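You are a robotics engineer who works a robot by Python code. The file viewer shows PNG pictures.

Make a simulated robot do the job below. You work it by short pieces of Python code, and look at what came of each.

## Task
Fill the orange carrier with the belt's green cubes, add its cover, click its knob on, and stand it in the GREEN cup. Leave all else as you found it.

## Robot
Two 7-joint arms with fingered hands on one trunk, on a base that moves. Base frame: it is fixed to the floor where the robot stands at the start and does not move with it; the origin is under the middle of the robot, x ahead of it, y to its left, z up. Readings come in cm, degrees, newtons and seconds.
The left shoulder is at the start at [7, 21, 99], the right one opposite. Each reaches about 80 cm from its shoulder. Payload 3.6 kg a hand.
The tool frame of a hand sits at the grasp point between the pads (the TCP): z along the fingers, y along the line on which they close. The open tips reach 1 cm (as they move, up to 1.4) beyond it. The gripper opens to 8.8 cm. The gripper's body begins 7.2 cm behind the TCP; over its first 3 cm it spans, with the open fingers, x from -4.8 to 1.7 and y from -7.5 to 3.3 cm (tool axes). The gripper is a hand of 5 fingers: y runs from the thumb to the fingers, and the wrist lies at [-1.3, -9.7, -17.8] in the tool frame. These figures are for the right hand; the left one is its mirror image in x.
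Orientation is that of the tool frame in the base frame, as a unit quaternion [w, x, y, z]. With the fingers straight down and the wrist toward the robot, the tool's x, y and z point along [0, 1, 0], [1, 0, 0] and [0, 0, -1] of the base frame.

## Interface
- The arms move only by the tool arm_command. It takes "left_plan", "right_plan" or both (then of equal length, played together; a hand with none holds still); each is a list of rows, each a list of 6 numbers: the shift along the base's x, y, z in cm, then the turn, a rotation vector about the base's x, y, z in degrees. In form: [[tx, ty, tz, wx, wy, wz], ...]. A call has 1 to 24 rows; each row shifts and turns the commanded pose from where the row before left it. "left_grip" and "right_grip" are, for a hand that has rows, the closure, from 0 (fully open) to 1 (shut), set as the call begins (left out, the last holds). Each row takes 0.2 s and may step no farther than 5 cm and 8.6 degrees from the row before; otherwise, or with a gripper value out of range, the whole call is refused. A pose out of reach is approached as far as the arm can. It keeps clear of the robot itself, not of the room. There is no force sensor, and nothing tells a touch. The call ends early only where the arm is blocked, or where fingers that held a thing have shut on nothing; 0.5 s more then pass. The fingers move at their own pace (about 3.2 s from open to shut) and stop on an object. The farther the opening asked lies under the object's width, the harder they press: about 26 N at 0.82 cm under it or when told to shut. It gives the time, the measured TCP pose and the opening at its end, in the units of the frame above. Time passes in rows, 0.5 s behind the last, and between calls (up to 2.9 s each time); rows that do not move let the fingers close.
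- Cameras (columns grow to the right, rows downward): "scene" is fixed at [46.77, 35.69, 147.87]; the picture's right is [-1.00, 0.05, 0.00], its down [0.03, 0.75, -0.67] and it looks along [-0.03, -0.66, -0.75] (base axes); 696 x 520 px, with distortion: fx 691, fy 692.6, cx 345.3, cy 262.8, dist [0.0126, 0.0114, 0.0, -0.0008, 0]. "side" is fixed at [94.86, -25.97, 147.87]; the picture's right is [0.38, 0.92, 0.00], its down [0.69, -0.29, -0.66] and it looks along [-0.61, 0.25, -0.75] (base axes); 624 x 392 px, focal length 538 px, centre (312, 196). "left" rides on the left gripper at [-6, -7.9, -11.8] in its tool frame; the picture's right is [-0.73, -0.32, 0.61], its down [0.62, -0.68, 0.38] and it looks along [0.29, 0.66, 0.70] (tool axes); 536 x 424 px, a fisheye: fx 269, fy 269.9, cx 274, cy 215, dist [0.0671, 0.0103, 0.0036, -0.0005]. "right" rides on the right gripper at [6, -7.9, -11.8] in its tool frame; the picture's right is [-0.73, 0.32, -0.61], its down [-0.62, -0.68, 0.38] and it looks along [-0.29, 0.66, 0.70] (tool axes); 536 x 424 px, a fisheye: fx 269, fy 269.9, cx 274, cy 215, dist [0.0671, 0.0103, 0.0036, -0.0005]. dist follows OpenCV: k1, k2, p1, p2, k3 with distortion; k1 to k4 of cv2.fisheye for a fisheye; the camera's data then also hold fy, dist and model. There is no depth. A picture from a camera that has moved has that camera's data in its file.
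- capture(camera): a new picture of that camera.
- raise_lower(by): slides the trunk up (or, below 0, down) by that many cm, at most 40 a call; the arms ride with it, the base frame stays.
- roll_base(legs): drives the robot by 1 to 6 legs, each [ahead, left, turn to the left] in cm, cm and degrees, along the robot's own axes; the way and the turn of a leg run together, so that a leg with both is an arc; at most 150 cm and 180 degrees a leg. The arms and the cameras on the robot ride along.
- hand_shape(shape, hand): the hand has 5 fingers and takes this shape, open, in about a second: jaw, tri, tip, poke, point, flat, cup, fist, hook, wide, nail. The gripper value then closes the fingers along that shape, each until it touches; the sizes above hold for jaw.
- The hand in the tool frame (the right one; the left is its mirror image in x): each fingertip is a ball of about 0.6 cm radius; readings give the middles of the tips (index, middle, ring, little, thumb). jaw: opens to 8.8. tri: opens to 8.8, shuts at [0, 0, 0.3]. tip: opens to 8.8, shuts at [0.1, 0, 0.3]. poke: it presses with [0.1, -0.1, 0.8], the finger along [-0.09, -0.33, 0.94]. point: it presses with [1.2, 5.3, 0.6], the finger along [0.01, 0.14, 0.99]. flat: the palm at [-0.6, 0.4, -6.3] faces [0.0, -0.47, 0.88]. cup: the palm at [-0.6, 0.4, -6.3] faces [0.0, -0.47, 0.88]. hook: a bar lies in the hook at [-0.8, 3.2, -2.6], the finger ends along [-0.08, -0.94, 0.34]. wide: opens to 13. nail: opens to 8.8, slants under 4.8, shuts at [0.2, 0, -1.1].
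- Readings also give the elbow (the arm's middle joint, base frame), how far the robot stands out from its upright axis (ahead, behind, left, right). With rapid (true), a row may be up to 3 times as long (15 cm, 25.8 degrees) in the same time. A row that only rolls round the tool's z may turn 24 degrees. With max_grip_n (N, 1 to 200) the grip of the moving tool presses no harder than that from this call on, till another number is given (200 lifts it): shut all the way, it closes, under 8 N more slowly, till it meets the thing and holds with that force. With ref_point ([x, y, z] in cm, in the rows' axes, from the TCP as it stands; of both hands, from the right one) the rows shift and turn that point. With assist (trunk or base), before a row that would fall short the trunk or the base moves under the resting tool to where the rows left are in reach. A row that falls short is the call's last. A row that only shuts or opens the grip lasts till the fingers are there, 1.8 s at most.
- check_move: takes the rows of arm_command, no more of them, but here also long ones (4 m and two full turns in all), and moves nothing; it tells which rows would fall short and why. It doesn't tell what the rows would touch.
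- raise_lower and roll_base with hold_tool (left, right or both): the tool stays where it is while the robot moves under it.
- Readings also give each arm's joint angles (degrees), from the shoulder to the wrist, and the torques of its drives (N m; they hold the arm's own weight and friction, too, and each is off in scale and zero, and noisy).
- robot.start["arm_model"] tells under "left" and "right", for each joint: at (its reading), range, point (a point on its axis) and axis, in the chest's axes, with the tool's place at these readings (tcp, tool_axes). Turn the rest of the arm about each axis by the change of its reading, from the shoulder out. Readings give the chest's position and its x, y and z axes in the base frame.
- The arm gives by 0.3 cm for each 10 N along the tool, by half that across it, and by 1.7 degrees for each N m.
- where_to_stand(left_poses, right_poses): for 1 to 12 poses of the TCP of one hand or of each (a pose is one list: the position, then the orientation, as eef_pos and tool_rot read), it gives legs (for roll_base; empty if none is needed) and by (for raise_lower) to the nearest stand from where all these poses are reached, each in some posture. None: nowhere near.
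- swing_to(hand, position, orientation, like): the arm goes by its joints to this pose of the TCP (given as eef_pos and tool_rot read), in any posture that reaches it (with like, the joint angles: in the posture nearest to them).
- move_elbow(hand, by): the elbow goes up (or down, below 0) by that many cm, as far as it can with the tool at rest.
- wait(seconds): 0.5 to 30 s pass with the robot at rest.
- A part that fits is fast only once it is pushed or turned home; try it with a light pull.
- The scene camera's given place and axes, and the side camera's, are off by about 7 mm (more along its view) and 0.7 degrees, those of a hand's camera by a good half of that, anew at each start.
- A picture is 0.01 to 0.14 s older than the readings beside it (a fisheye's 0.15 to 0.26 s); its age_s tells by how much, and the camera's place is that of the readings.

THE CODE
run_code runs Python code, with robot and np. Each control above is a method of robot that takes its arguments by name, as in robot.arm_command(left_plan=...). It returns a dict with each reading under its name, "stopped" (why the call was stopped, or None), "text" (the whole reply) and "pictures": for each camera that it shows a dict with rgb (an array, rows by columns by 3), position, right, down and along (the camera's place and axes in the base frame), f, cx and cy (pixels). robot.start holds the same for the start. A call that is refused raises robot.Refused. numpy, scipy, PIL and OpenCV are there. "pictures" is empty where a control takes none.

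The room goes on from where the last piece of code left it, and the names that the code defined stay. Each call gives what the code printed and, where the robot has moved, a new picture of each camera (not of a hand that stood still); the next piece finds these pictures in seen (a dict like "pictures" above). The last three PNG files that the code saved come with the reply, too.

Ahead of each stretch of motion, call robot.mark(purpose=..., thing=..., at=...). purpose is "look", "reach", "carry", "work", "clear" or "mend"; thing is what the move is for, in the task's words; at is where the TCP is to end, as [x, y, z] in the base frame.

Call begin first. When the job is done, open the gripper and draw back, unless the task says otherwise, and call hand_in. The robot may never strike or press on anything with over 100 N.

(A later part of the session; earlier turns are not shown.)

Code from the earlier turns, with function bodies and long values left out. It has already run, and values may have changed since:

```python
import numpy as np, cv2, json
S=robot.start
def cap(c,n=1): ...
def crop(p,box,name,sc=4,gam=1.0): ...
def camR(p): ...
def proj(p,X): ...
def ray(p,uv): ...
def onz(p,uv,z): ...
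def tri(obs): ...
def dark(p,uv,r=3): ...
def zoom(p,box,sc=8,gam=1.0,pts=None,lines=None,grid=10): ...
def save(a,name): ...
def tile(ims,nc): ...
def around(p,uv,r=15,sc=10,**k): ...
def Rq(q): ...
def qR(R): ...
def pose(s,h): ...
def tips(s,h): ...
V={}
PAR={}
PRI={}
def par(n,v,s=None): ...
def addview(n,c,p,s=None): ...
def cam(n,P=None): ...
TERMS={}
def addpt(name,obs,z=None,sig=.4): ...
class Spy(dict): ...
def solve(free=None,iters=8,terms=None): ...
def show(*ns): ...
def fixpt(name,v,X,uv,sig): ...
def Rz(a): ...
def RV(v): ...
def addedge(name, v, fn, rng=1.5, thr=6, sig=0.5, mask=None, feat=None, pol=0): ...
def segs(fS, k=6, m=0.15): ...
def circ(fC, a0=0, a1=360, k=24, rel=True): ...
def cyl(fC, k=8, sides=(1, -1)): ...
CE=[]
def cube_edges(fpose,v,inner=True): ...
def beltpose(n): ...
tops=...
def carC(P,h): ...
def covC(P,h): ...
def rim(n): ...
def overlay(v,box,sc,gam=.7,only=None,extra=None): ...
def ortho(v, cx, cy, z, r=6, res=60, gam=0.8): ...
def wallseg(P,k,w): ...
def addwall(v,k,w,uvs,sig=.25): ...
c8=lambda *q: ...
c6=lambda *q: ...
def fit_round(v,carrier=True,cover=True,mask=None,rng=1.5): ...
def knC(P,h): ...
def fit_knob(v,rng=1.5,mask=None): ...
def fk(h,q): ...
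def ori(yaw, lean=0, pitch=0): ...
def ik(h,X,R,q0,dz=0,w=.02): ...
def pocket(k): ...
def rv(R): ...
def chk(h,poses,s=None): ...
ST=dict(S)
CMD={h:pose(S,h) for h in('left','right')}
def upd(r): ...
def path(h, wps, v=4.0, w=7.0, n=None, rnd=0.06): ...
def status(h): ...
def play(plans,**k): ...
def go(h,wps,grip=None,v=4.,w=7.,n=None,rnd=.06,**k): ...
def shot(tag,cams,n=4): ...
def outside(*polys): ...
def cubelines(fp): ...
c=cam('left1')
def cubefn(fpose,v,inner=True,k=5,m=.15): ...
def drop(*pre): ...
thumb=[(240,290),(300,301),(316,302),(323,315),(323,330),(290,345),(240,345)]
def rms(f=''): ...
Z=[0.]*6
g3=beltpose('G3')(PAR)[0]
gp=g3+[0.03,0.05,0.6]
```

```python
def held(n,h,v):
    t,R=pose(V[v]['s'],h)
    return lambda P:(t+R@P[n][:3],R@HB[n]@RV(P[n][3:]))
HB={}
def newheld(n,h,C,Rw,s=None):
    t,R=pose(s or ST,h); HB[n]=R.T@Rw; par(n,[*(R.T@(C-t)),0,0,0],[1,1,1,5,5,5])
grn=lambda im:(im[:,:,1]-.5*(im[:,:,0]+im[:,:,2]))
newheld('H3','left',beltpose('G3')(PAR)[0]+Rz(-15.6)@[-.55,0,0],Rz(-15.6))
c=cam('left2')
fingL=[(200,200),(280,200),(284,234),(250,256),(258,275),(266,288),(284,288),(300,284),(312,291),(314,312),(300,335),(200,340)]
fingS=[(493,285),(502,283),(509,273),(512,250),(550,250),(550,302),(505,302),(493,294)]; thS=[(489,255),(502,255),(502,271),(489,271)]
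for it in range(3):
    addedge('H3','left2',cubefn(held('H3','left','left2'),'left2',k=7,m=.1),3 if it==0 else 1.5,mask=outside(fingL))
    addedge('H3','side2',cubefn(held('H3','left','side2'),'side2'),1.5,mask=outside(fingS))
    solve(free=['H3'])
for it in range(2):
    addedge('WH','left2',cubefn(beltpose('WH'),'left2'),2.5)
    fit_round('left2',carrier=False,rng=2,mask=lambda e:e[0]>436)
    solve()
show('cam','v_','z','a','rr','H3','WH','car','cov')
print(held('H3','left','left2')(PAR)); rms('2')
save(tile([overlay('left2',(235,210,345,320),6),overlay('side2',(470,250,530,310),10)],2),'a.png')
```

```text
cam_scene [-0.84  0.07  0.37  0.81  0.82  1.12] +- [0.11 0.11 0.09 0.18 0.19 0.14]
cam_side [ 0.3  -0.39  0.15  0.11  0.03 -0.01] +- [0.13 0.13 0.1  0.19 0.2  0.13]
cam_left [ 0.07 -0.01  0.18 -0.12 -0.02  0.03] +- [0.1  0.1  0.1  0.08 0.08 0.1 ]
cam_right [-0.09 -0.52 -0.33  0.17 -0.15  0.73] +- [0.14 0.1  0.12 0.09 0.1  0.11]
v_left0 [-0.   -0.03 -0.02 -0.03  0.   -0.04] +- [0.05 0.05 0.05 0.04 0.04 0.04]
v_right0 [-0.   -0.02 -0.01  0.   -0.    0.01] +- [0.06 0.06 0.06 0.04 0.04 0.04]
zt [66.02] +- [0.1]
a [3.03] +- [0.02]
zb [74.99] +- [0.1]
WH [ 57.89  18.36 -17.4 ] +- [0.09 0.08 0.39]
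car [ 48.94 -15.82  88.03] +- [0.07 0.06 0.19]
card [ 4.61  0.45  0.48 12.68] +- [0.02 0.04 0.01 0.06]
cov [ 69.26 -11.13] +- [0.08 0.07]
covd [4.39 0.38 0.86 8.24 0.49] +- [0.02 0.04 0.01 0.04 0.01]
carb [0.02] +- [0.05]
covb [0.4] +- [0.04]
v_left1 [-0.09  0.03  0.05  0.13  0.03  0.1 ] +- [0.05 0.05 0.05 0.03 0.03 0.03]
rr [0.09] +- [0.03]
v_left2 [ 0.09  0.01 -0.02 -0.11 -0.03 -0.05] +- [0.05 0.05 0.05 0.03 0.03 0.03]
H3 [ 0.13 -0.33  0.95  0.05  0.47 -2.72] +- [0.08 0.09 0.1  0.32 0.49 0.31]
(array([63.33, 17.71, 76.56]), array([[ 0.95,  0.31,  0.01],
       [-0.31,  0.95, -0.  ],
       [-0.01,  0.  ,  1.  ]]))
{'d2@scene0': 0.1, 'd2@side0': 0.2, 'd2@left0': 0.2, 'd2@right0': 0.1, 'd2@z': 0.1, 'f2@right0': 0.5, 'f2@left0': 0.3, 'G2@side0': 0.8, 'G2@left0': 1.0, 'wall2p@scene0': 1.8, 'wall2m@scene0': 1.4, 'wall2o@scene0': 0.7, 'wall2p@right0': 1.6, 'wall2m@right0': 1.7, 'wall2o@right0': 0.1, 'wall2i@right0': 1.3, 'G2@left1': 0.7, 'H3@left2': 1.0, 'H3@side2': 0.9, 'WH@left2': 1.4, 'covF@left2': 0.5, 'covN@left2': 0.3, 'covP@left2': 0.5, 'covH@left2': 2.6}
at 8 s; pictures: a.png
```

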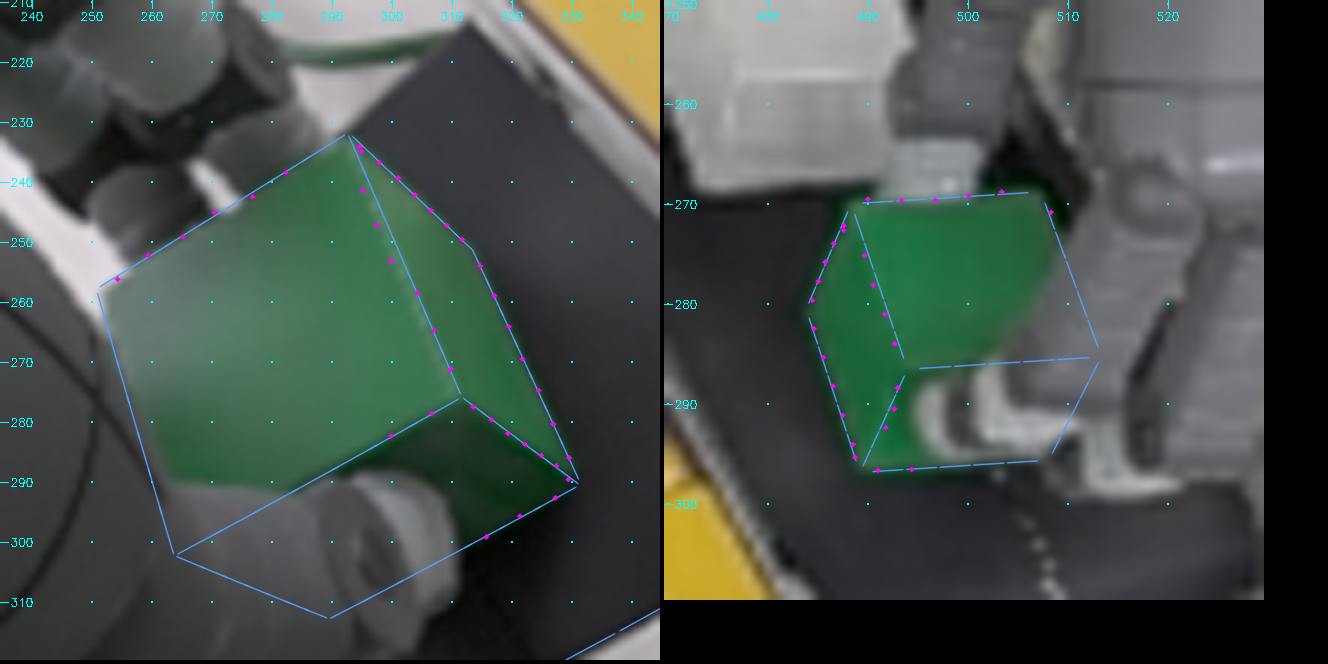

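```python
for v in ['left0','left1','left2','right0']:
    h=V[v]['cam']; t,R=pose(V[v]['s'],h); print(v,np.round(R.T@(V[v]['p0']-t),3),V[v]['age_s'],np.round((R.T@V[v]['R0'])[:,2]*100,2))
r=robot.capture(camera='left'); print(r.keys(),r['text'])
p=r['pictures']['left']; print(p['position'],V['left2']['p0'],seen['left']['position'])
def shift(a,b,box):
    a=np.float32(a[box[1]:box[3],box[0]:box[2]].mean(2)); b=np.float32(b[box[1]:box[3],box[0]:box[2]].mean(2))
    cc,W=cv2.findTransformECC(a,b,np.eye(2,3,dtype=np.float32),cv2.MOTION_TRANSLATION); return W[:,2],round(cc,3)
print(shift(V['left2']['rgb'],p['rgb'],(290,300,400,410)))
print(shift(V['side0']['rgb'],V['side2']['rgb'],(462,236,490,266)))
save(overlay('left2',(285,295,400,410),6),'a.png'); save(overlay('left2',(425,15,505,120),8),'b.png')
```

```text
left0 [ -6.14  -7.86 -11.75] 0.202 [29.06 65.74 69.53]
left1 [ -5.89  -7.88 -11.99] 0.179 [28.85 65.84 69.52]
left2 [ -5.99  -8.01 -11.69] 0.189 [29.22 65.56 69.63]
right0 [  6.11  -7.74 -11.78] 0.233 [-29.16  65.71  69.51]
dict_keys(['stopped', 'text', 'taken', 'pictures']) taken
[54.79 15.63 89.94] [54.79 15.63 89.94] [54.79 15.63 89.94]
(array([-0.01, -0.  ], dtype=float32), 1.0)
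(array([-0.71, -0.04], dtype=float32), 0.986)
at 8 s; pictures: a.png, b.png
```

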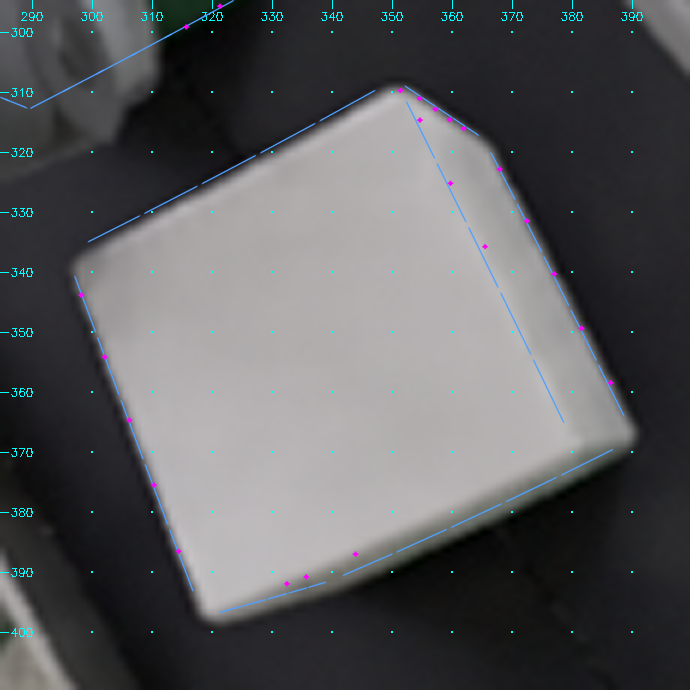

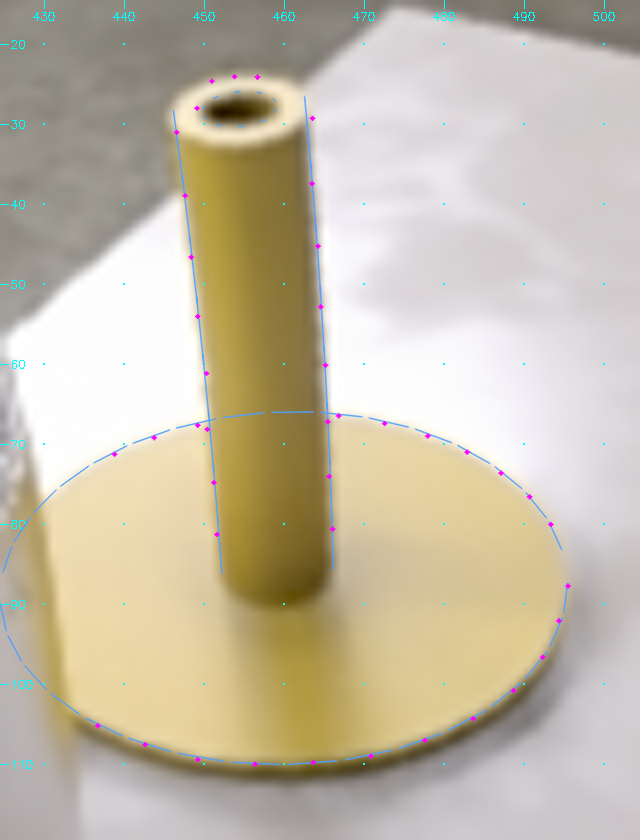

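```python
def orth(M): u,s,vt=np.linalg.svd(M); return u@vt
Rm=orth(np.mean([pose(V[v]['s'],'left')[1].T@V[v]['R0'] for v in['left0','left1','left2']]+[np.diag([-1,1,1])@pose(S,'right')[1].T@V['right0']['R0']@np.diag([-1,1,1])],0))
MNT={'left':(np.array([-6,-7.9,-11.8]),Rm),'right':(np.array([6,-7.9,-11.8]),np.diag([-1,1,1])@Rm@np.diag([-1,1,1]))}
TP={}
def addview(n,c,p,s=None):
    V[n]=dict(p); V[n]['cam']=c; V[n]['R0']=camR(p); V[n]['p0']=np.array(p['position'],float); V[n]['s']=s
    if c in MNT: TP[n]=pose(s,c); V[n]['cmd']=CMD[c]; par('v_'+n,np.zeros(6),[.09,.09,.09,.07,.07,.07])
def tool(n,P=None):
    P=PAR if P is None else P; t,R=TP[n]; d=P['v_'+n]; return t+d[3:],RV(d[:3])@R
def cam(n,P=None):
    P=PAR if P is None else P; v=V[n]; d=P['cam_'+v['cam']]
    if v['cam'] in MNT:
        t,R=tool(n,P); p0=t+R@MNT[v['cam']][0]; R0_=R@MNT[v['cam']][1]
    else: p0,R0_=v['p0'],v['R0']
    R=R0_@RV(d[:3]); q=dict(v); q['position']=p0+R0_@d[3:]; q['right'],q['down'],q['along']=R.T; return q
for v in ['left0','left1','left2','right0']:
    TP[v]=pose(V[v]['s'],V[v]['cam']); par('v_'+v,np.zeros(6),[.09,.09,.09,.07,.07,.07])
def held(n,hv):
    def f(P):
        t,R=tool(hv,P); return t+R@P[n][:3],R@HB[n]@RV(P[n][3:])
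    return f
def toolpt(name,v,hv,i,uv,sig):
    x=np.array(V[hv]['s'][V[hv]['cam']+'_fingertips'][i])
    def f(P):
        t,R=tool(hv,P); return (proj(cam(v,P),t+R@x)[0]-np.array(uv))/sig
    TERMS[name+'@'+v]=f
for i,(a,b) in enumerate([((287,208),(264.5,207)),((302,221.5),(250,220)),((319,231.5),(233,229.5))]):
    toolpt('f%d'%i,'right0','right0',i,a,5); toolpt('f%d'%i,'left0','left0',i,b,5)
drop('H3','covH@left2','WH@left2'); addpt('tube',{'left2':(454,28.3)},sig=.25); addpt('tFR',{'left2':(473.6,15.2)}); solve()
for it in range(3):
    addedge('H3','left2',cubefn(held('H3','left2'),'left2',k=7,m=.1),3 if it==0 else 1.5,mask=outside(fingL))
    addedge('H3','side2',cubefn(held('H3','left2'),'side2'),1.5,mask=outside(fingS))
    addedge('WH','left2',cubefn(beltpose('WH'),'left2',inner=False),4 if it==0 else 1.5)
    solve()
show('cam','v_','z','a','rr','H3','WH','car','cov'); rms('left')
save(overlay('left2',(235,215,400,410),5),'a.png')
```

```text
cam_scene [-0.81  0.07  0.41  0.82  0.82  1.21] +- [0.11 0.11 0.1  0.19 0.2  0.17]
cam_side [ 0.29 -0.4   0.18  0.08  0.02  0.07] +- [0.13 0.13 0.11 0.19 0.2  0.16]
cam_left [ 0.21  0.03  0.18 -0.08 -0.04  0.02] +- [0.11 0.11 0.12 0.11 0.11 0.11]
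cam_right [-0.13 -0.43 -0.37  0.14 -0.32  0.77] +- [0.16 0.12 0.15 0.11 0.12 0.13]
v_left0 [-0.04 -0.03  0.04 -0.05 -0.01  0.03] +- [0.08 0.08 0.06 0.06 0.06 0.06]
v_right0 [ 0.    0.04  0.02  0.03 -0.    0.  ] +- [0.09 0.09 0.09 0.07 0.07 0.07]
zt [66.09] +- [0.13]
a [3.02] +- [0.02]
zb [75.07] +- [0.12]
WH [ 57.9   18.25 -17.4 ] +- [0.11 0.1  0.31]
car [ 48.93 -15.86  87.99] +- [0.08 0.08 0.2 ]
card [ 4.61  0.45  0.47 12.66] +- [0.02 0.04 0.01 0.06]
cov [ 69.24 -11.19] +- [0.09 0.09]
covd [4.39 0.38 0.86 8.21 0.49] +- [0.02 0.04 0.01 0.04 0.01]
carb [0.02] +- [0.05]
covb [0.41] +- [0.04]
v_left1 [-0.    0.01 -0.02  0.04 -0.02 -0.01] +- [0.07 0.08 0.06 0.05 0.05 0.05]
rr [0.09] +- [0.03]
v_left2 [ 0.05  0.01 -0.05  0.01  0.02 -0.02] +- [0.07 0.08 0.06 0.05 0.05 0.05]
H3 [-0.03 -0.27  0.86  0.11  0.54 -2.86] +- [0.1  0.11 0.11 0.31 0.47 0.32]
{'d1@left0': 0.5, 'd2@left0': 0.2, 'd3@left0': 0.3, 'tFR@left0': 0.4, 'post@left0': 0.6, 'tube@left0': 0.5, 'mark@left0': 0.1, 'rail@left0': 1.1, 'f0@left0': 0.2, 'f1@left0': 0.2, 'f2@left0': 0.2, 'G2@left0': 0.9, 'carF@left0': 1.1, 'carN@left0': 0.6, 'carP@left0': 1.1, 'covF@left0': 0.2, 'covN@left0': 0.8, 'covP@left0': 1.0, 'covH@left0': 0.4, 'cupG@left0': 0.5, 'tFR@left1': 0.4, 'tube@left1': 0.2, 'rail@left1': 0.5, 'G3@left1': 0.7, 'WH@left1': 0.7, 'covF@left1': 0.2, 'covN@left1': 0.2, 'covP@left1': 0.3, 'covH@left1': 0.1, 'G2@left1': 0.4, 'covF@left2': 0.3, 'covN@left2': 0.3, 'covP@left2': 0.6, 'tube@left2': 0.7, 'tFR@left2': 0.6, 'H3@left2': 0.7, 'WH@left2': 0.2}
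at 8 s; pictures: a.png
```

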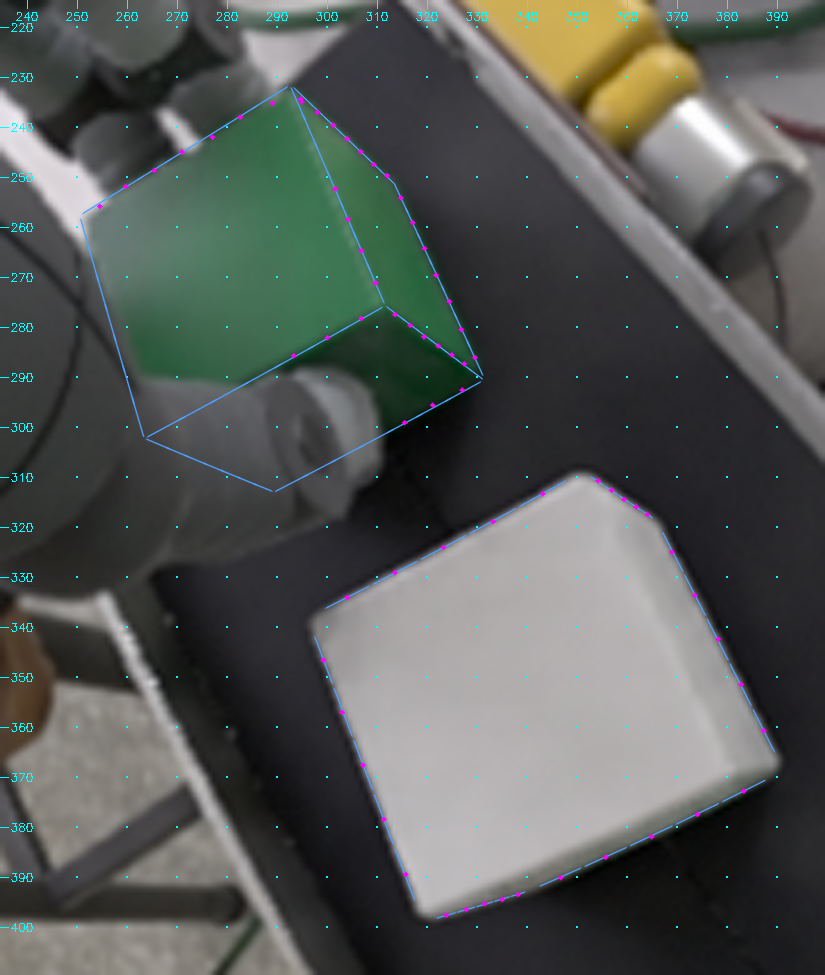

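```python
for k in PAR:
    if k.startswith('v_'): PRI[k]=(np.zeros(6),np.array([.07,.07,.07,.05,.05,.05]))
def addview(n,c,p,s=None):
    V[n]=dict(p); V[n]['cam']=c; V[n]['R0']=camR(p); V[n]['p0']=np.array(p['position'],float); V[n]['s']=s
    if c in MNT: TP[n]=pose(s,c); V[n]['cmd']=CMD[c]; par('v_'+n,np.zeros(6),[.07,.07,.07,.05,.05,.05])
def tool_for(n,C,Rw):
    R=Rw@(HB[n]@RV(PAR[n][3:])).T; return C-R@PAR[n][:3],R
t,R=tool_for('H3',pocket(0),Rz(PAR['car'][2]-90))
robot.mark(purpose='carry',thing='green cube',at=[float(x) for x in t])
c0=CMD['left'][0]
r=go('left',[(c0+[0,0,7],None),(t+[1,4.5,10],R),(t+[0,0,1.6],R)],v=3.2,rnd=.045)
shot('3',['left','side','scene','right'])
ex=cubelines(held('H3','left3'))+[np.array(wallseg(PAR,k,w)) for k in range(3) for w in 'iopm']
def near(v,X,r,sc,**k):
    u,w=proj(cam(v),X)[0]; return overlay(v,(u-r,w-r,u+r,w+r),sc,**k)
X=carC(PAR,2)
save(near('left3',X,100,5,extra=ex),'a.png')
save(tile([near('scene3',X,45,6,extra=ex),near('side3',X,38,7,extra=ex),near('right3',X,54,5,extra=ex)],2),'b.png')
```

```text
left t 12.0 pos [ 49.22 -13.05  70.71] err [-0.06  0.    0.23] rot err [-0.05 -0.02 -0.03] open 2.41 q [95.5, -2.4, -115.9, 93.0, 52.0, -65.6, 115.7] elbow [37.75, 16.92, 100.91] chest [0.17, -0.16, 99.13]
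at 12 s; pictures: scene, left, side, a.png, b.png
```

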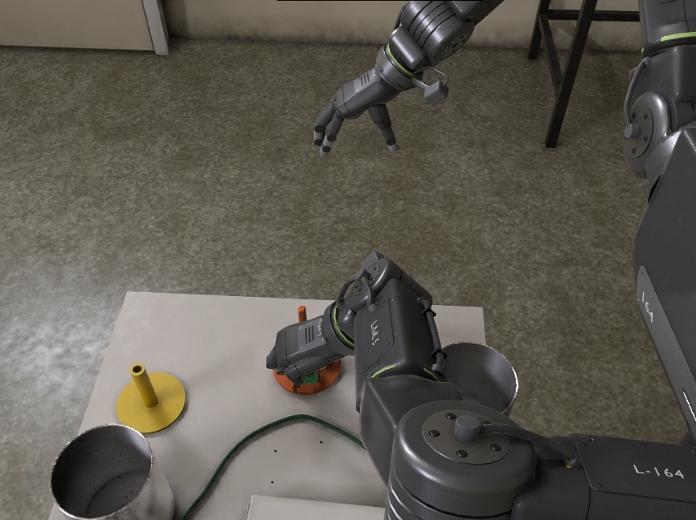

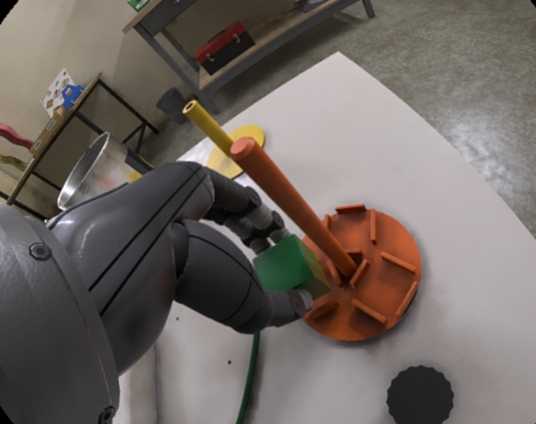

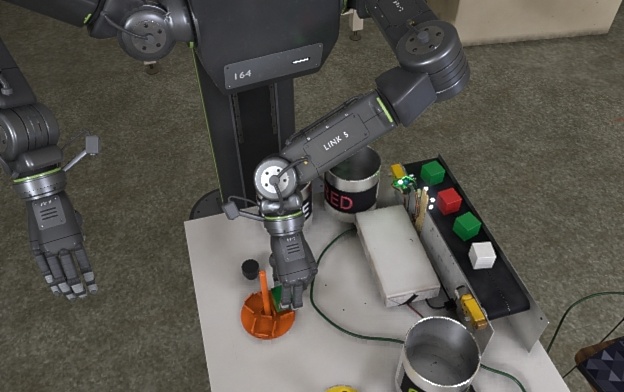

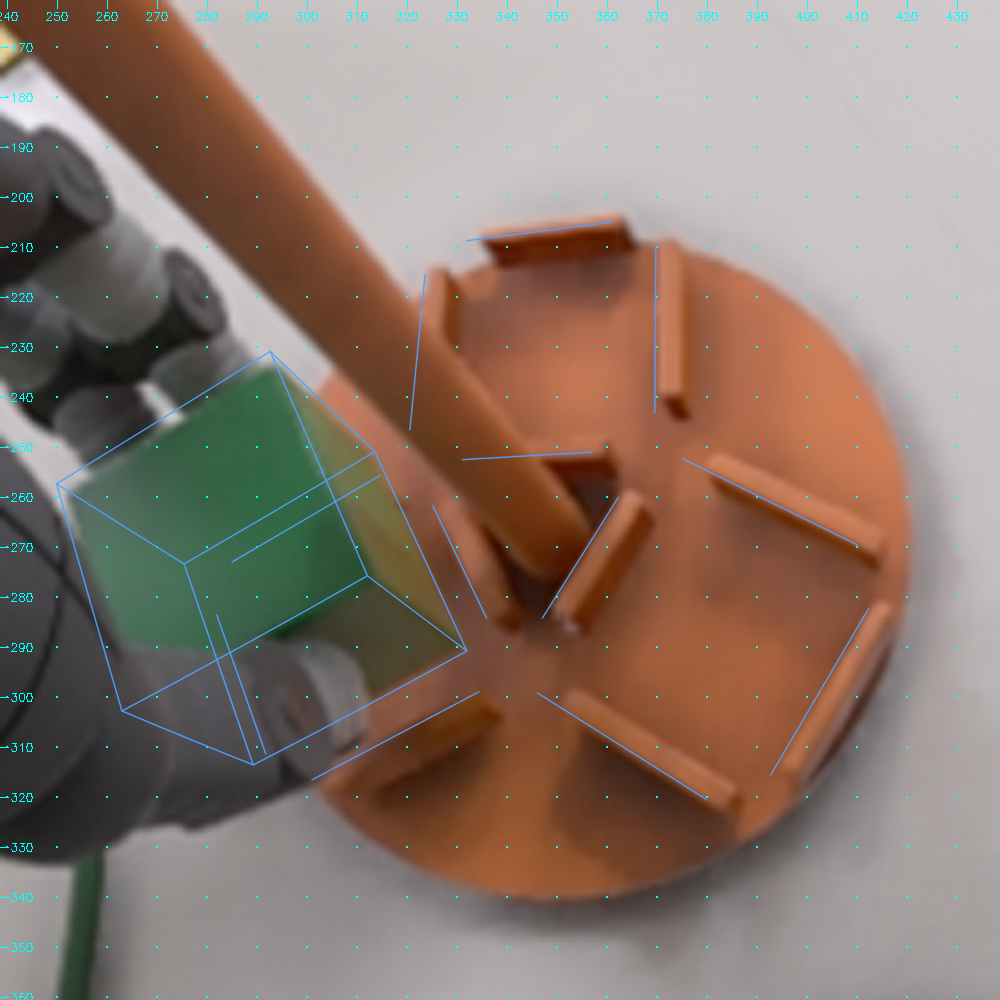

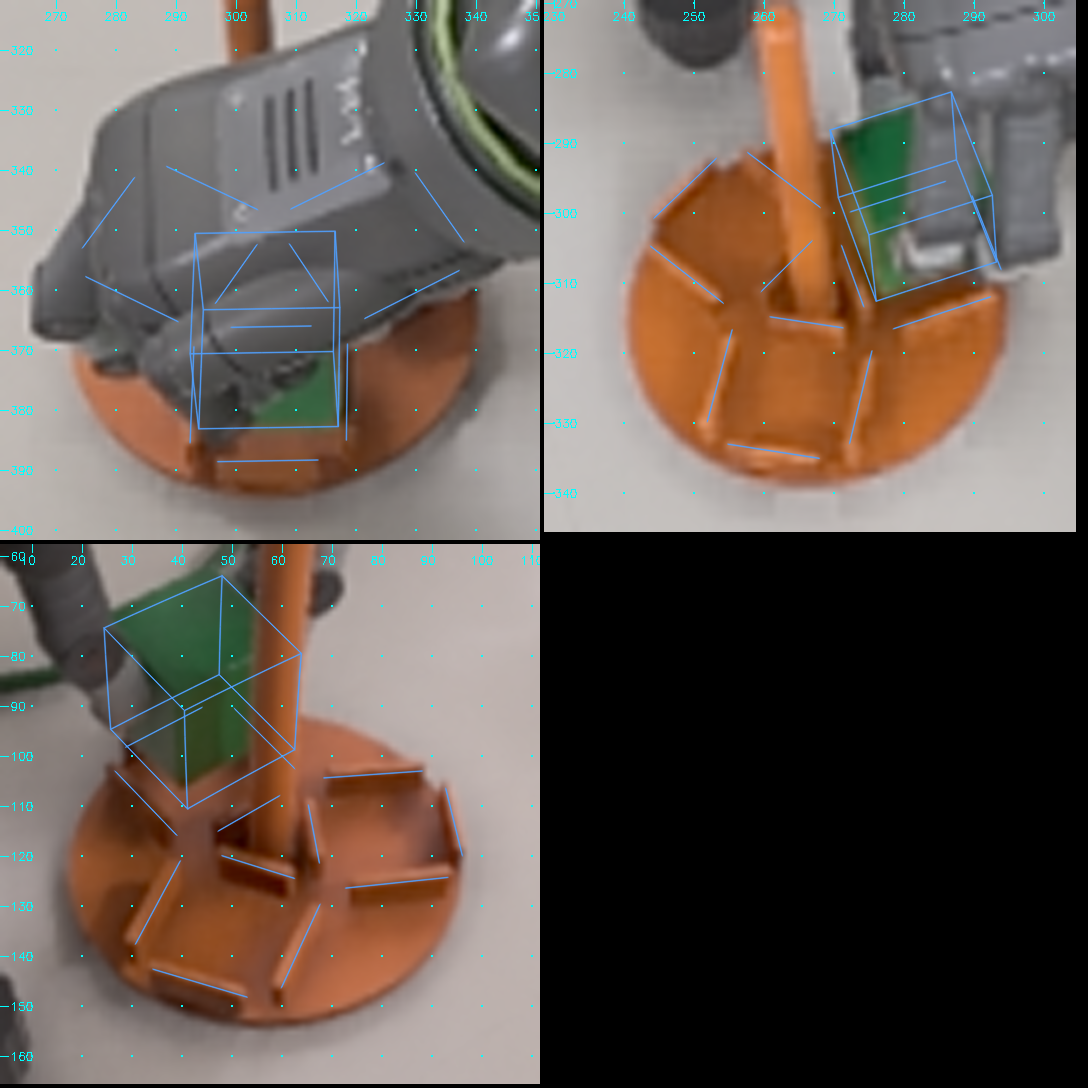

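```python
old=V['right3']['rgb'].copy(); oldl=V['left3']['rgb'].copy()
shot('3',['left','side','scene','right'])
print(shift(old,V['right3']['rgb'],(20,60,55,100)),shift(oldl,V['left3']['rgb'],(340,200,430,345)))
c5=lambda *q:[(239+(x+.5)/5-.5,161+(y+.5)/5-.5) for x,y in q]
u,w=proj(cam('left3'),carC(PAR,2))[0]; print(u-100,w-100)
for k,w,q in [(0,'i',c5((468,545),(497,612))),(0,'p',c5((375,752),(480,700))),(1,'m',c5((574,695),(727,793))),(1,'i',c5((632,495),(560,612))),(1,'p',c5((715,460),(878,543))),(1,'o',c5((882,607),(790,770))),
   (2,'m',c5((669,243),(669,398))),(2,'o',c5((484,233),(622,219))),(2,'i',c5((540,446),(605,443)))]: addwall('left3',k,w,q,.5)
addpt('d1',{'left3':dark(V['left3'],(229,362),4)},sig=.3); addpt('d3',{'left3':dark(V['left3'],(177,318),3)},sig=.3)
addpt('tube',{'left3':dark(V['left3'],(190,106),4)},sig=.6)
solve()
mL=outside([(0,0),(300,0),(372,200),(380,214),(318,300),(300,330),(0,424)],[(395,318),(415,278),(425,280),(405,325)])
for it in range(2):
    addedge('carF','left3',circ(lambda P:(carC(P,P['card'][1]),P['card'][0]),70,290,30),2,mask=mL)
    addedge('carN','left3',circ(lambda P:(carC(P,P['carb'][0]),P['card'][0]),-50,50,12),2,mask=mL)
    addedge('carP','left3',cyl(lambda P:(carC(P,6),carC(P,12),P['card'][2])),3)
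    addedge('knT','left3',circ(lambda P:(knC(P,P['knobd'][1]),P['knobd'][0]),0,360,50),3,sig=1.)
    solve()
show('cam','v_','z','a','rr','H3','car','cov','wall','kn'); rms('left3')
ex=cubelines(held('H3','left3'))+[np.array(wallseg(PAR,k,w)) for k in range(3) for w in 'iopm']
X=carC(PAR,2)
save(overlay('left3',(170,85,470,424),3,extra=ex),'a.png')
save(tile([near('scene3',X,45,6,extra=ex),near('side3',X,38,7,extra=ex),near('right3',X,54,5,extra=ex),around(V['left3'],(243,150),22,12)],2),'b.png')
```

```text
(array([-0.01, -0.  ], dtype=float32), 1.0) (array([-0., -0.], dtype=float32), 1.0)
239.14244790747807 161.26162622045837
cam_scene [-0.79  0.05  0.4   0.85  0.86  1.06] +- [0.11 0.1  0.09 0.18 0.19 0.15]
cam_side [ 0.26 -0.37  0.18  0.04  0.01 -0.1 ] +- [0.13 0.12 0.09 0.18 0.2  0.12]
cam_left [ 0.21  0.05  0.17 -0.16 -0.    0.06] +- [0.09 0.08 0.08 0.09 0.09 0.09]
cam_right [-0.15 -0.45 -0.42  0.19 -0.28  0.8 ] +- [0.13 0.1  0.13 0.1  0.11 0.12]
v_left0 [-0.08 -0.01  0.04 -0.03 -0.05  0.04] +- [0.06 0.06 0.05 0.04 0.04 0.04]
v_right0 [-0.    0.02  0.01  0.01 -0.01  0.  ] +- [0.07 0.07 0.07 0.05 0.05 0.05]
zt [65.98] +- [0.11]
a [3.03] +- [0.02]
zb [74.99] +- [0.11]
car [ 48.95 -15.89  88.15] +- [0.08 0.08 0.16]
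card [ 4.63  0.43  0.49 12.71] +- [0.01 0.04 0.   0.06]
cov [ 69.31 -11.2 ] +- [0.08 0.08]
covd [4.4  0.39 0.86 8.24 0.49] +- [0.02 0.04 0.01 0.03 0.01]
wall [2.67 1.71 1.24 1.19] +- [0.01 0.01 0.03 0.29]
carb [0.04] +- [0.04]
covb [0.41] +- [0.04]
knob [ 40.16 -16.01] +- [0.08 0.08]
knobd [1.54 2.77 1.8  1.06] +- [0.01 0.05 0.5  0.03]
v_left1 [ 0.01  0.   -0.01  0.02 -0.03 -0.03] +- [0.05 0.06 0.05 0.03 0.03 0.03]
rr [0.09] +- [0.03]
v_left2 [ 0.06  0.01 -0.04 -0.01  0.01 -0.04] +- [0.06 0.06 0.05 0.03 0.03 0.04]
H3 [ 0.07 -0.22  0.89  0.09  0.55 -2.86] +- [0.08 0.09 0.11 0.3  0.47 0.31]
v_left3 [ 0.02 -0.02 -0.    0.02  0.07  0.02] +- [0.06 0.07 0.06 0.04 0.04 0.04]
v_right3 [0. 0. 0. 0. 0. 0.] +- None
{'wall0i@left3': 0.7, 'wall0p@left3': 1.2, 'wall1m@left3': 1.6, 'wall1i@left3': 0.3, 'wall1p@left3': 0.8, 'wall1o@left3': 0.5, 'wall2m@left3': 0.3, 'wall2o@left3': 1.0, 'wall2i@left3': 1.8, 'd1@left3': 0.1, 'd3@left3': 0.1, 'tube@left3': 1.2, 'carF@left3': 0.4, 'carN@left3': 0.6, 'carP@left3': 0.7, 'knT@left3': 0.5}
at 12 s; pictures: a.png, b.png
```

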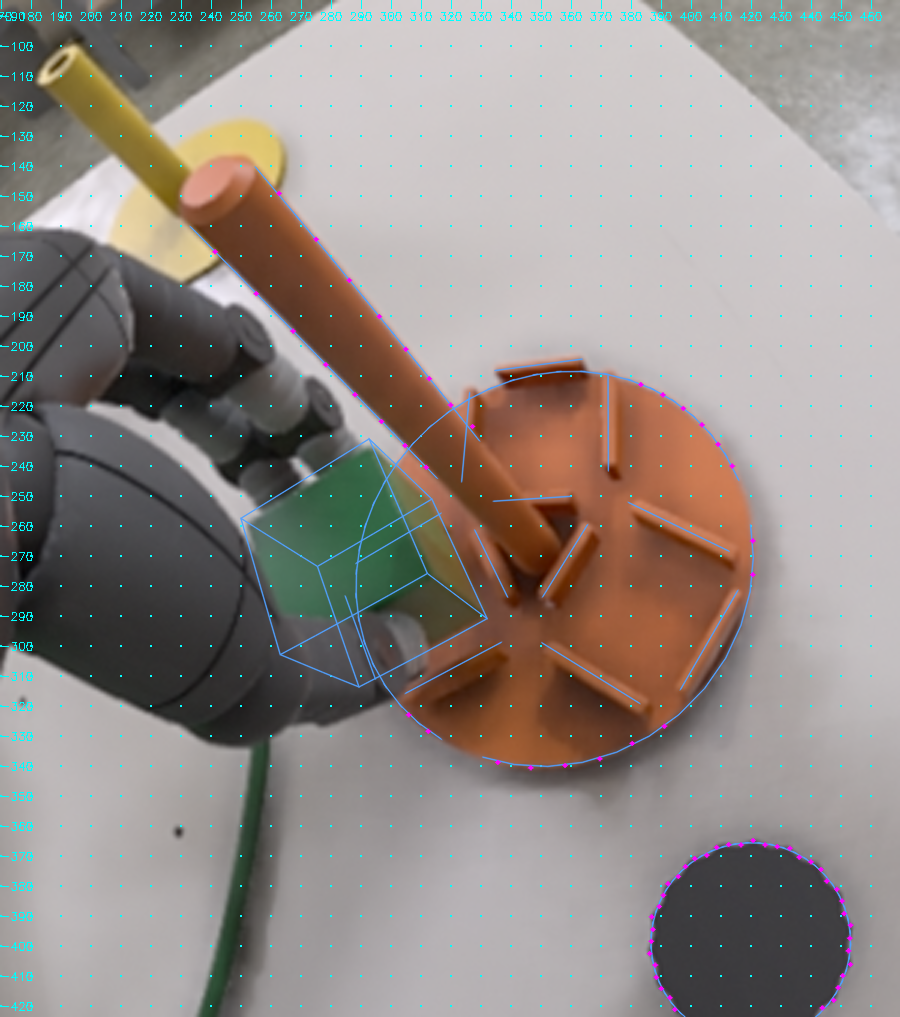

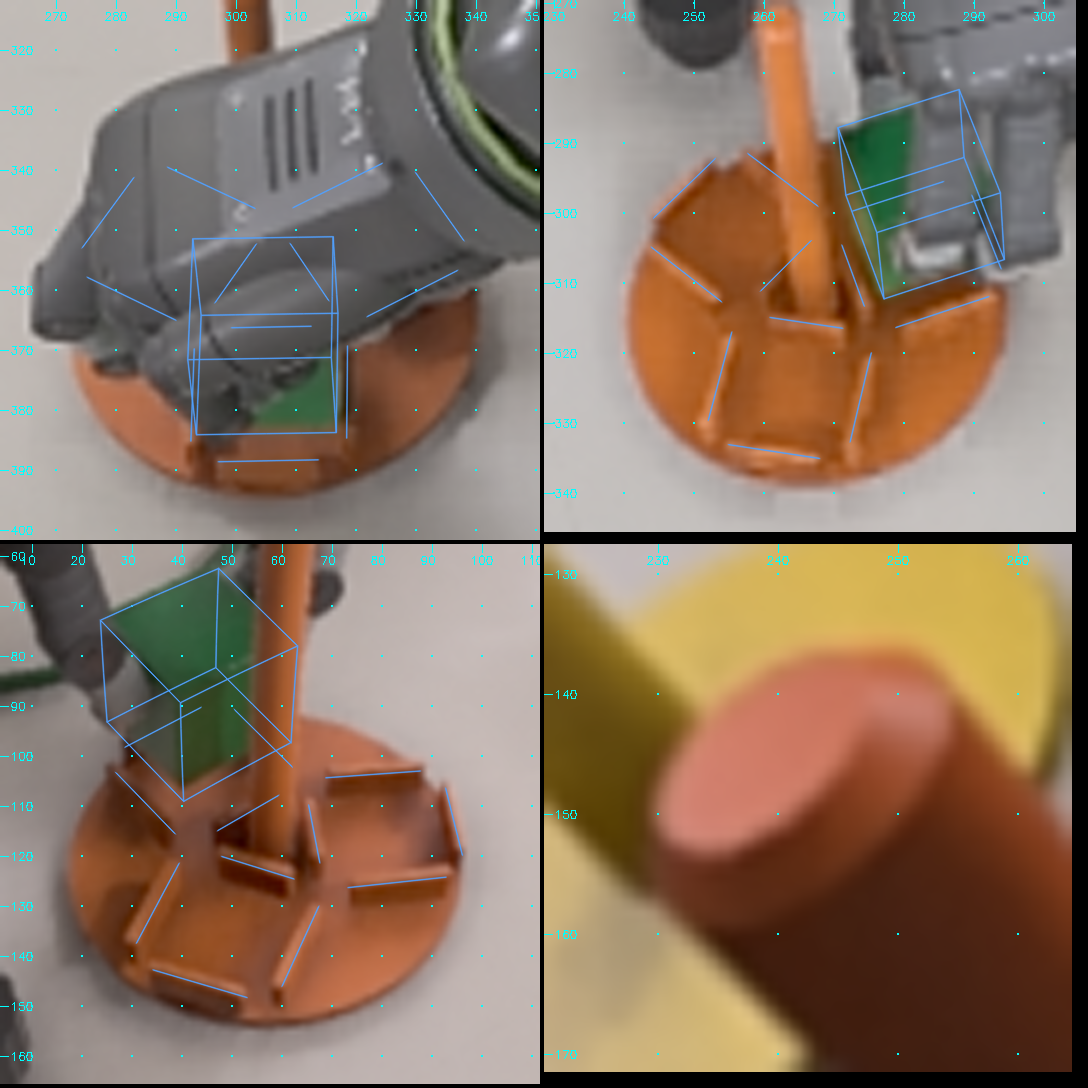

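```python
def reheld(n,old,s=(.15,.15,.15,1.5,1.5,1.5)): HB[n]=HB[old]; par(n,PAR[old],s)
reheld('H3b','H3')
mR=outside([(0,0),(56,0),(56,60),(75,60),(75,75),(56,104),(0,104)])
for it in range(2):
    fit_round('right3',mask=mR,rng=2); solve(free=['v_right3'])
inside=lambda poly:(lambda e: not outside(poly)(e))
for it in range(3):
    H=held('H3b','left3')
    addedge('H3b','left3',cubefn(H,'left3',k=7,m=.1),1.5,thr=4,mask=outside(fingL))
    addedge('H3b','right3',cubefn(H,'right3',k=6,m=.1),2.5 if it==0 else 1.5,thr=4,mask=outside([(0,50),(22,50),(28,74),(37,90),(35,97),(20,97)],[(51,0),(80,0),(80,130),(51,130)]))
    addedge('H3b','scene3',cubefn(H,'scene3',k=6,m=.1,inner=False),1.8,mask=inside([(304,385),(304,378),(317,370),(321,370),(321,385)]))
    addedge('H3b','side3',cubefn(H,'side3',k=4,inner=False),1.5,mask=inside([(268,284),(279,284),(279,315),(268,315)]),feat=grn)
    solve(free=['H3b','v_right3','v_left3'])
solve()
show('cam','v_left3','v_right3','z','a','H3','car','wall'); rms('H3b')
def rel(Hf,C,Rw):
    c,R=Hf(PAR); print('offset',c-C,'turn',rv(R@Rw.T)); return c-C,R@Rw.T
rel(H,pocket(0),Rz(PAR['car'][2]-90)); rel(held('H3','left3'),pocket(0),Rz(PAR['car'][2]-90))
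X=H(PAR)[0]
save(tile([near('scene3',X,27,10),near('side3',X,27,10),near('right3',X,34,8),near('left3',X,54,5)],2),'b.png')
```

```text
cam_scene [-0.8   0.05  0.41  0.83  0.86  1.05] +- [0.11 0.1  0.08 0.17 0.19 0.14]
cam_side [ 0.23 -0.36  0.16  0.04 -0.02 -0.1 ] +- [0.13 0.12 0.08 0.18 0.19 0.12]
cam_left [ 0.21  0.05  0.18 -0.17 -0.01  0.1 ] +- [0.08 0.07 0.08 0.08 0.08 0.08]
cam_right [-0.15 -0.43 -0.45  0.17 -0.28  0.89] +- [0.12 0.09 0.11 0.09 0.1  0.1 ]
zt [65.96] +- [0.09]
a [3.02] +- [0.01]
zb [75.01] +- [0.09]
car [ 48.98 -15.88  88.15] +- [0.07 0.07 0.15]
card [ 4.63  0.42  0.49 12.7 ] +- [0.01 0.04 0.   0.05]
wall [2.67 1.71 1.24 1.19] +- [0.01 0.01 0.03 0.29]
carb [0.04] +- [0.04]
H3 [ 0.07 -0.2   0.88  0.11  0.51 -2.89] +- [0.07 0.08 0.09 0.3  0.46 0.31]
v_left3 [ 0.03 -0.02 -0.    0.    0.06  0.03] +- [0.06 0.07 0.06 0.04 0.04 0.04]
v_right3 [-0.05  0.02  0.01  0.02 -0.02 -0.04] +- [0.06 0.06 0.06 0.04 0.04 0.04]
H3b [ 0.03 -0.29  0.83  0.38 -0.24 -0.93] +- [0.07 0.08 0.09 0.32 0.52 0.28]
{'H3b@left3': 0.9, 'H3b@right3': 1.4, 'H3b@scene3': 0.3, 'H3b@side3': 1.5}
offset [-0.12  0.14  2.03] turn [ 0.24 -0.82  1.75]
offset [-0.04  0.17  1.99] turn [-0.02 -0.07 -0.22]
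at 12 s; pictures: b.png
```

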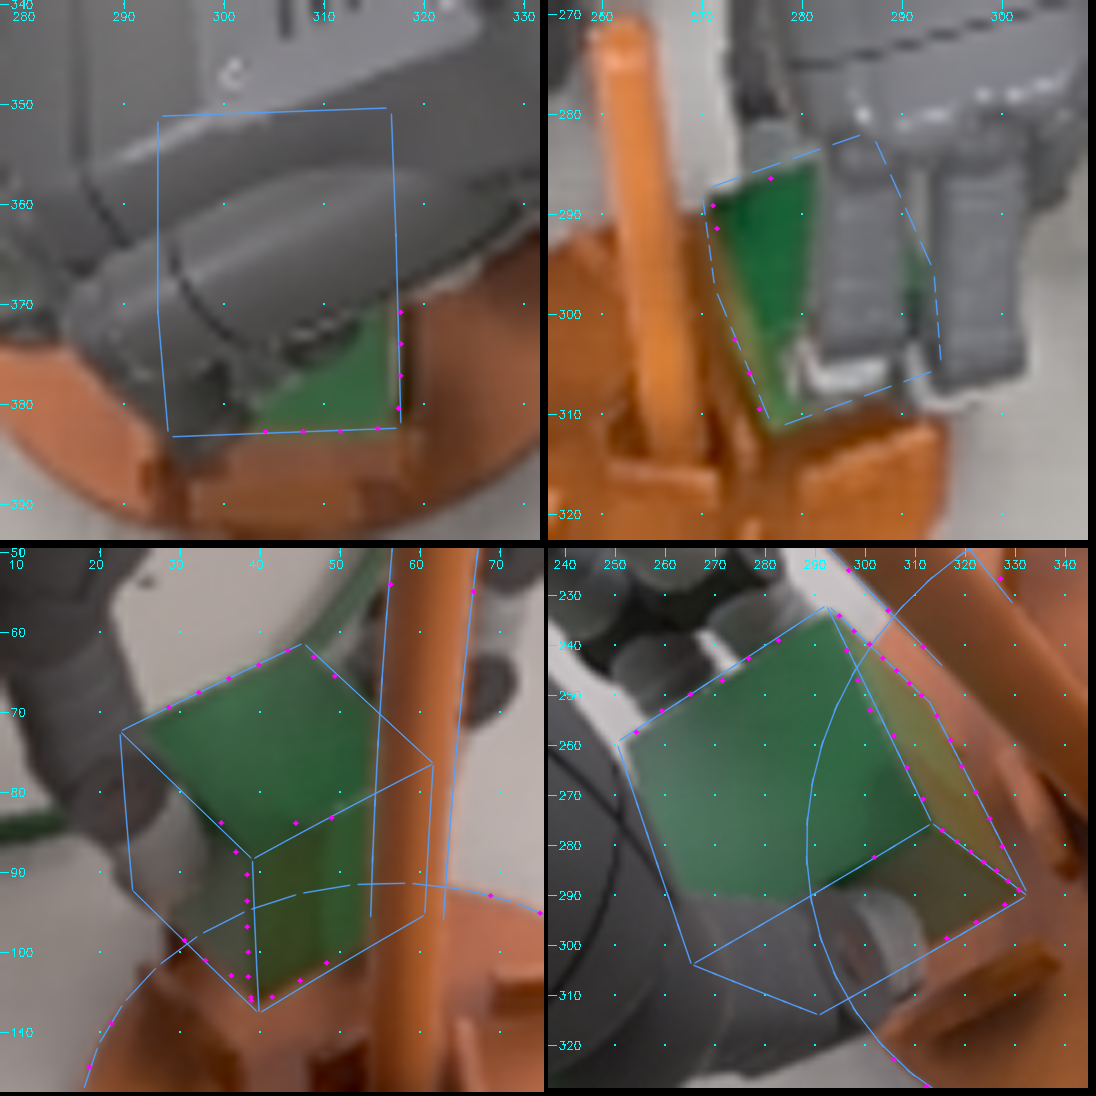

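```python
def nudge(h,d,turn=(0,0,0),about=None,**k):
    t,R=CMD[h]; Q=RV(turn); d=np.array(d,float)
    if about is not None:
        a=np.array(about)-pose(ST,h)[0]; d=d+a-Q@a
    return go(h,[(t+d,Q@R)],**k)
nudge('left',[.11,-.14,-1.05],(-.1,.5,-1.5),about=X,n=3)
shot('4',['left','side','scene','right'])
def wallfn(lst,k=5):
    # both top edges of the walls
    def fS(P):
        o=[]
        for kk,w,sg in lst:
            A,B=wallseg(P,kk,w); t=(B-A)/np.linalg.norm(B-A); n=np.cross([0,0,1],t)*P['wt'][0]/2*sg; o.append((A+n,B+n))
        return o
    return segs(fS,k,.22)
par('wt',.2,.05)
def fit_walls(v,lst,rng=1.2,mask=None,sig=.6):
    addedge('walls',v,wallfn([(k,w,s) for k,w in lst for s in(1,-1)]),rng,thr=5,mask=mask,sig=sig)
wl=[(1,'m'),(1,'i'),(1,'p'),(1,'o'),(2,'m'),(2,'o')]
addpt('d1',{'left4':dark(V['left4'],proj(cam('left4'),PAR['d1'])[0],4)},sig=.3); addpt('d3',{'left4':dark(V['left4'],proj(cam('left4'),PAR['d3'])[0],3)},sig=.3)
reheld('H3c','H3b',(.04,.04,.04,.7,.7,.7)); H=held('H3c','left4')
mL=outside([(0,0),(300,0),(368,190),(378,208),(316,294),(296,326),(0,424)],[(392,315),(412,272),(425,274),(402,322)])
for it in range(3):
    fit_round('right4',mask=mR,rng=2)
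    addedge('carF','left4',circ(lambda P:(carC(P,P['card'][1]),P['card'][0]),70,290,30),2,mask=mL)
    addedge('carN','left4',circ(lambda P:(carC(P,P['carb'][0]),P['card'][0]),-50,50,12),2,mask=mL)
    addedge('carP','left4',cyl(lambda P:(carC(P,6),carC(P,12),P['card'][2])),3)
    if it: fit_walls('left4',wl); fit_walls('left3',wl)
    addedge('H3c','left4',cubefn(H,'left4',k=7,m=.1),1.5,thr=4,mask=outside(fingL))
    addedge('H3c','right4',cubefn(H,'right4',k=6,m=.1,inner=False),2,thr=4,mask=outside([(0,50),(22,50),(28,80),(37,96),(35,103),(20,103)],[(51,0),(80,0),(80,130),(51,130)]))
    addedge('H3c','scene4',cubefn(H,'scene4',k=6,m=.1,inner=False),1.5,mask=inside([(303,390),(303,382),(316,374),(320,374),(320,390)]))
    solve(free=['H3c','v_right4','v_left4','wt'])
solve()
show('v_left4','z','a','H3','car','w'); rms('4')
rel(H,pocket(0),Rz(PAR['car'][2]-90))
X=H(PAR)[0]
save(tile([near('scene4',X,27,10),near('side4',X,27,10),near('right4',X,34,8),near('left4',carC(PAR,1),90,3)],2),'b.png')
```

```text
left t 13.1 pos [ 49.19 -13.09  69.58] err [-0.21  0.11  0.15] rot err [-0.11  0.18 -0.04] open 2.41 q [91.8, -1.1, -113.8, 91.9, 49.6, -65.7, 112.1] elbow [37.59, 18.03, 98.92] chest [0.28, -0.26, 98.98]
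zt [66.04] +- [0.06]
wa [56.96 20.37 77.91] +- [0.15 0.19 0.23]
a [3.02] +- [0.01]
zb [75.08] +- [0.06]
car [ 48.91 -15.86  88.07] +- [0.04 0.04 0.12]
card [ 4.63  0.4   0.49 12.7 ] +- [0.01 0.03 0.   0.05]
wall [2.67 1.71 1.24 1.21] +- [0.01 0.   0.02 0.29]
carb [0.03] +- [0.04]
H3 [ 0.05 -0.22  0.82  0.06  0.53 -2.96] +- [0.04 0.04 0.06 0.3  0.46 0.3 ]
H3b [ 0.02 -0.31  0.79  0.33 -0.2  -1.  ] +- [0.04 0.04 0.05 0.32 0.52 0.28]
v_left4 [-0.08 -0.   -0.    0.09 -0.03 -0.05] +- [0.05 0.07 0.06 0.03 0.03 0.03]
wt [0.28] +- [0.01]
H3c [ 0.03 -0.27  0.84  0.33 -0.56 -0.92] +- [0.03 0.04 0.04 0.32 0.42 0.28]
{'d1@left4': 0.3, 'd3@left4': 3.0, 'carF@right4': 1.0, 'carN@right4': 0.5, 'carP@right4': 1.3, 'covF@right4': 0.3, 'covN@right4': 1.9, 'covP@right4': 0.5, 'covH@right4': 0.5, 'carF@left4': 0.6, 'carN@left4': 0.9, 'carP@left4': 1.2, 'H3c@left4': 0.9, 'H3c@right4': 1.4, 'H3c@scene4': 0.5, 'walls@left4': 0.9}
offset [ 0.   -0.02  0.75] turn [-0.1  -0.42  0.32]
at 13 s; pictures: scene, left, side, b.png
```

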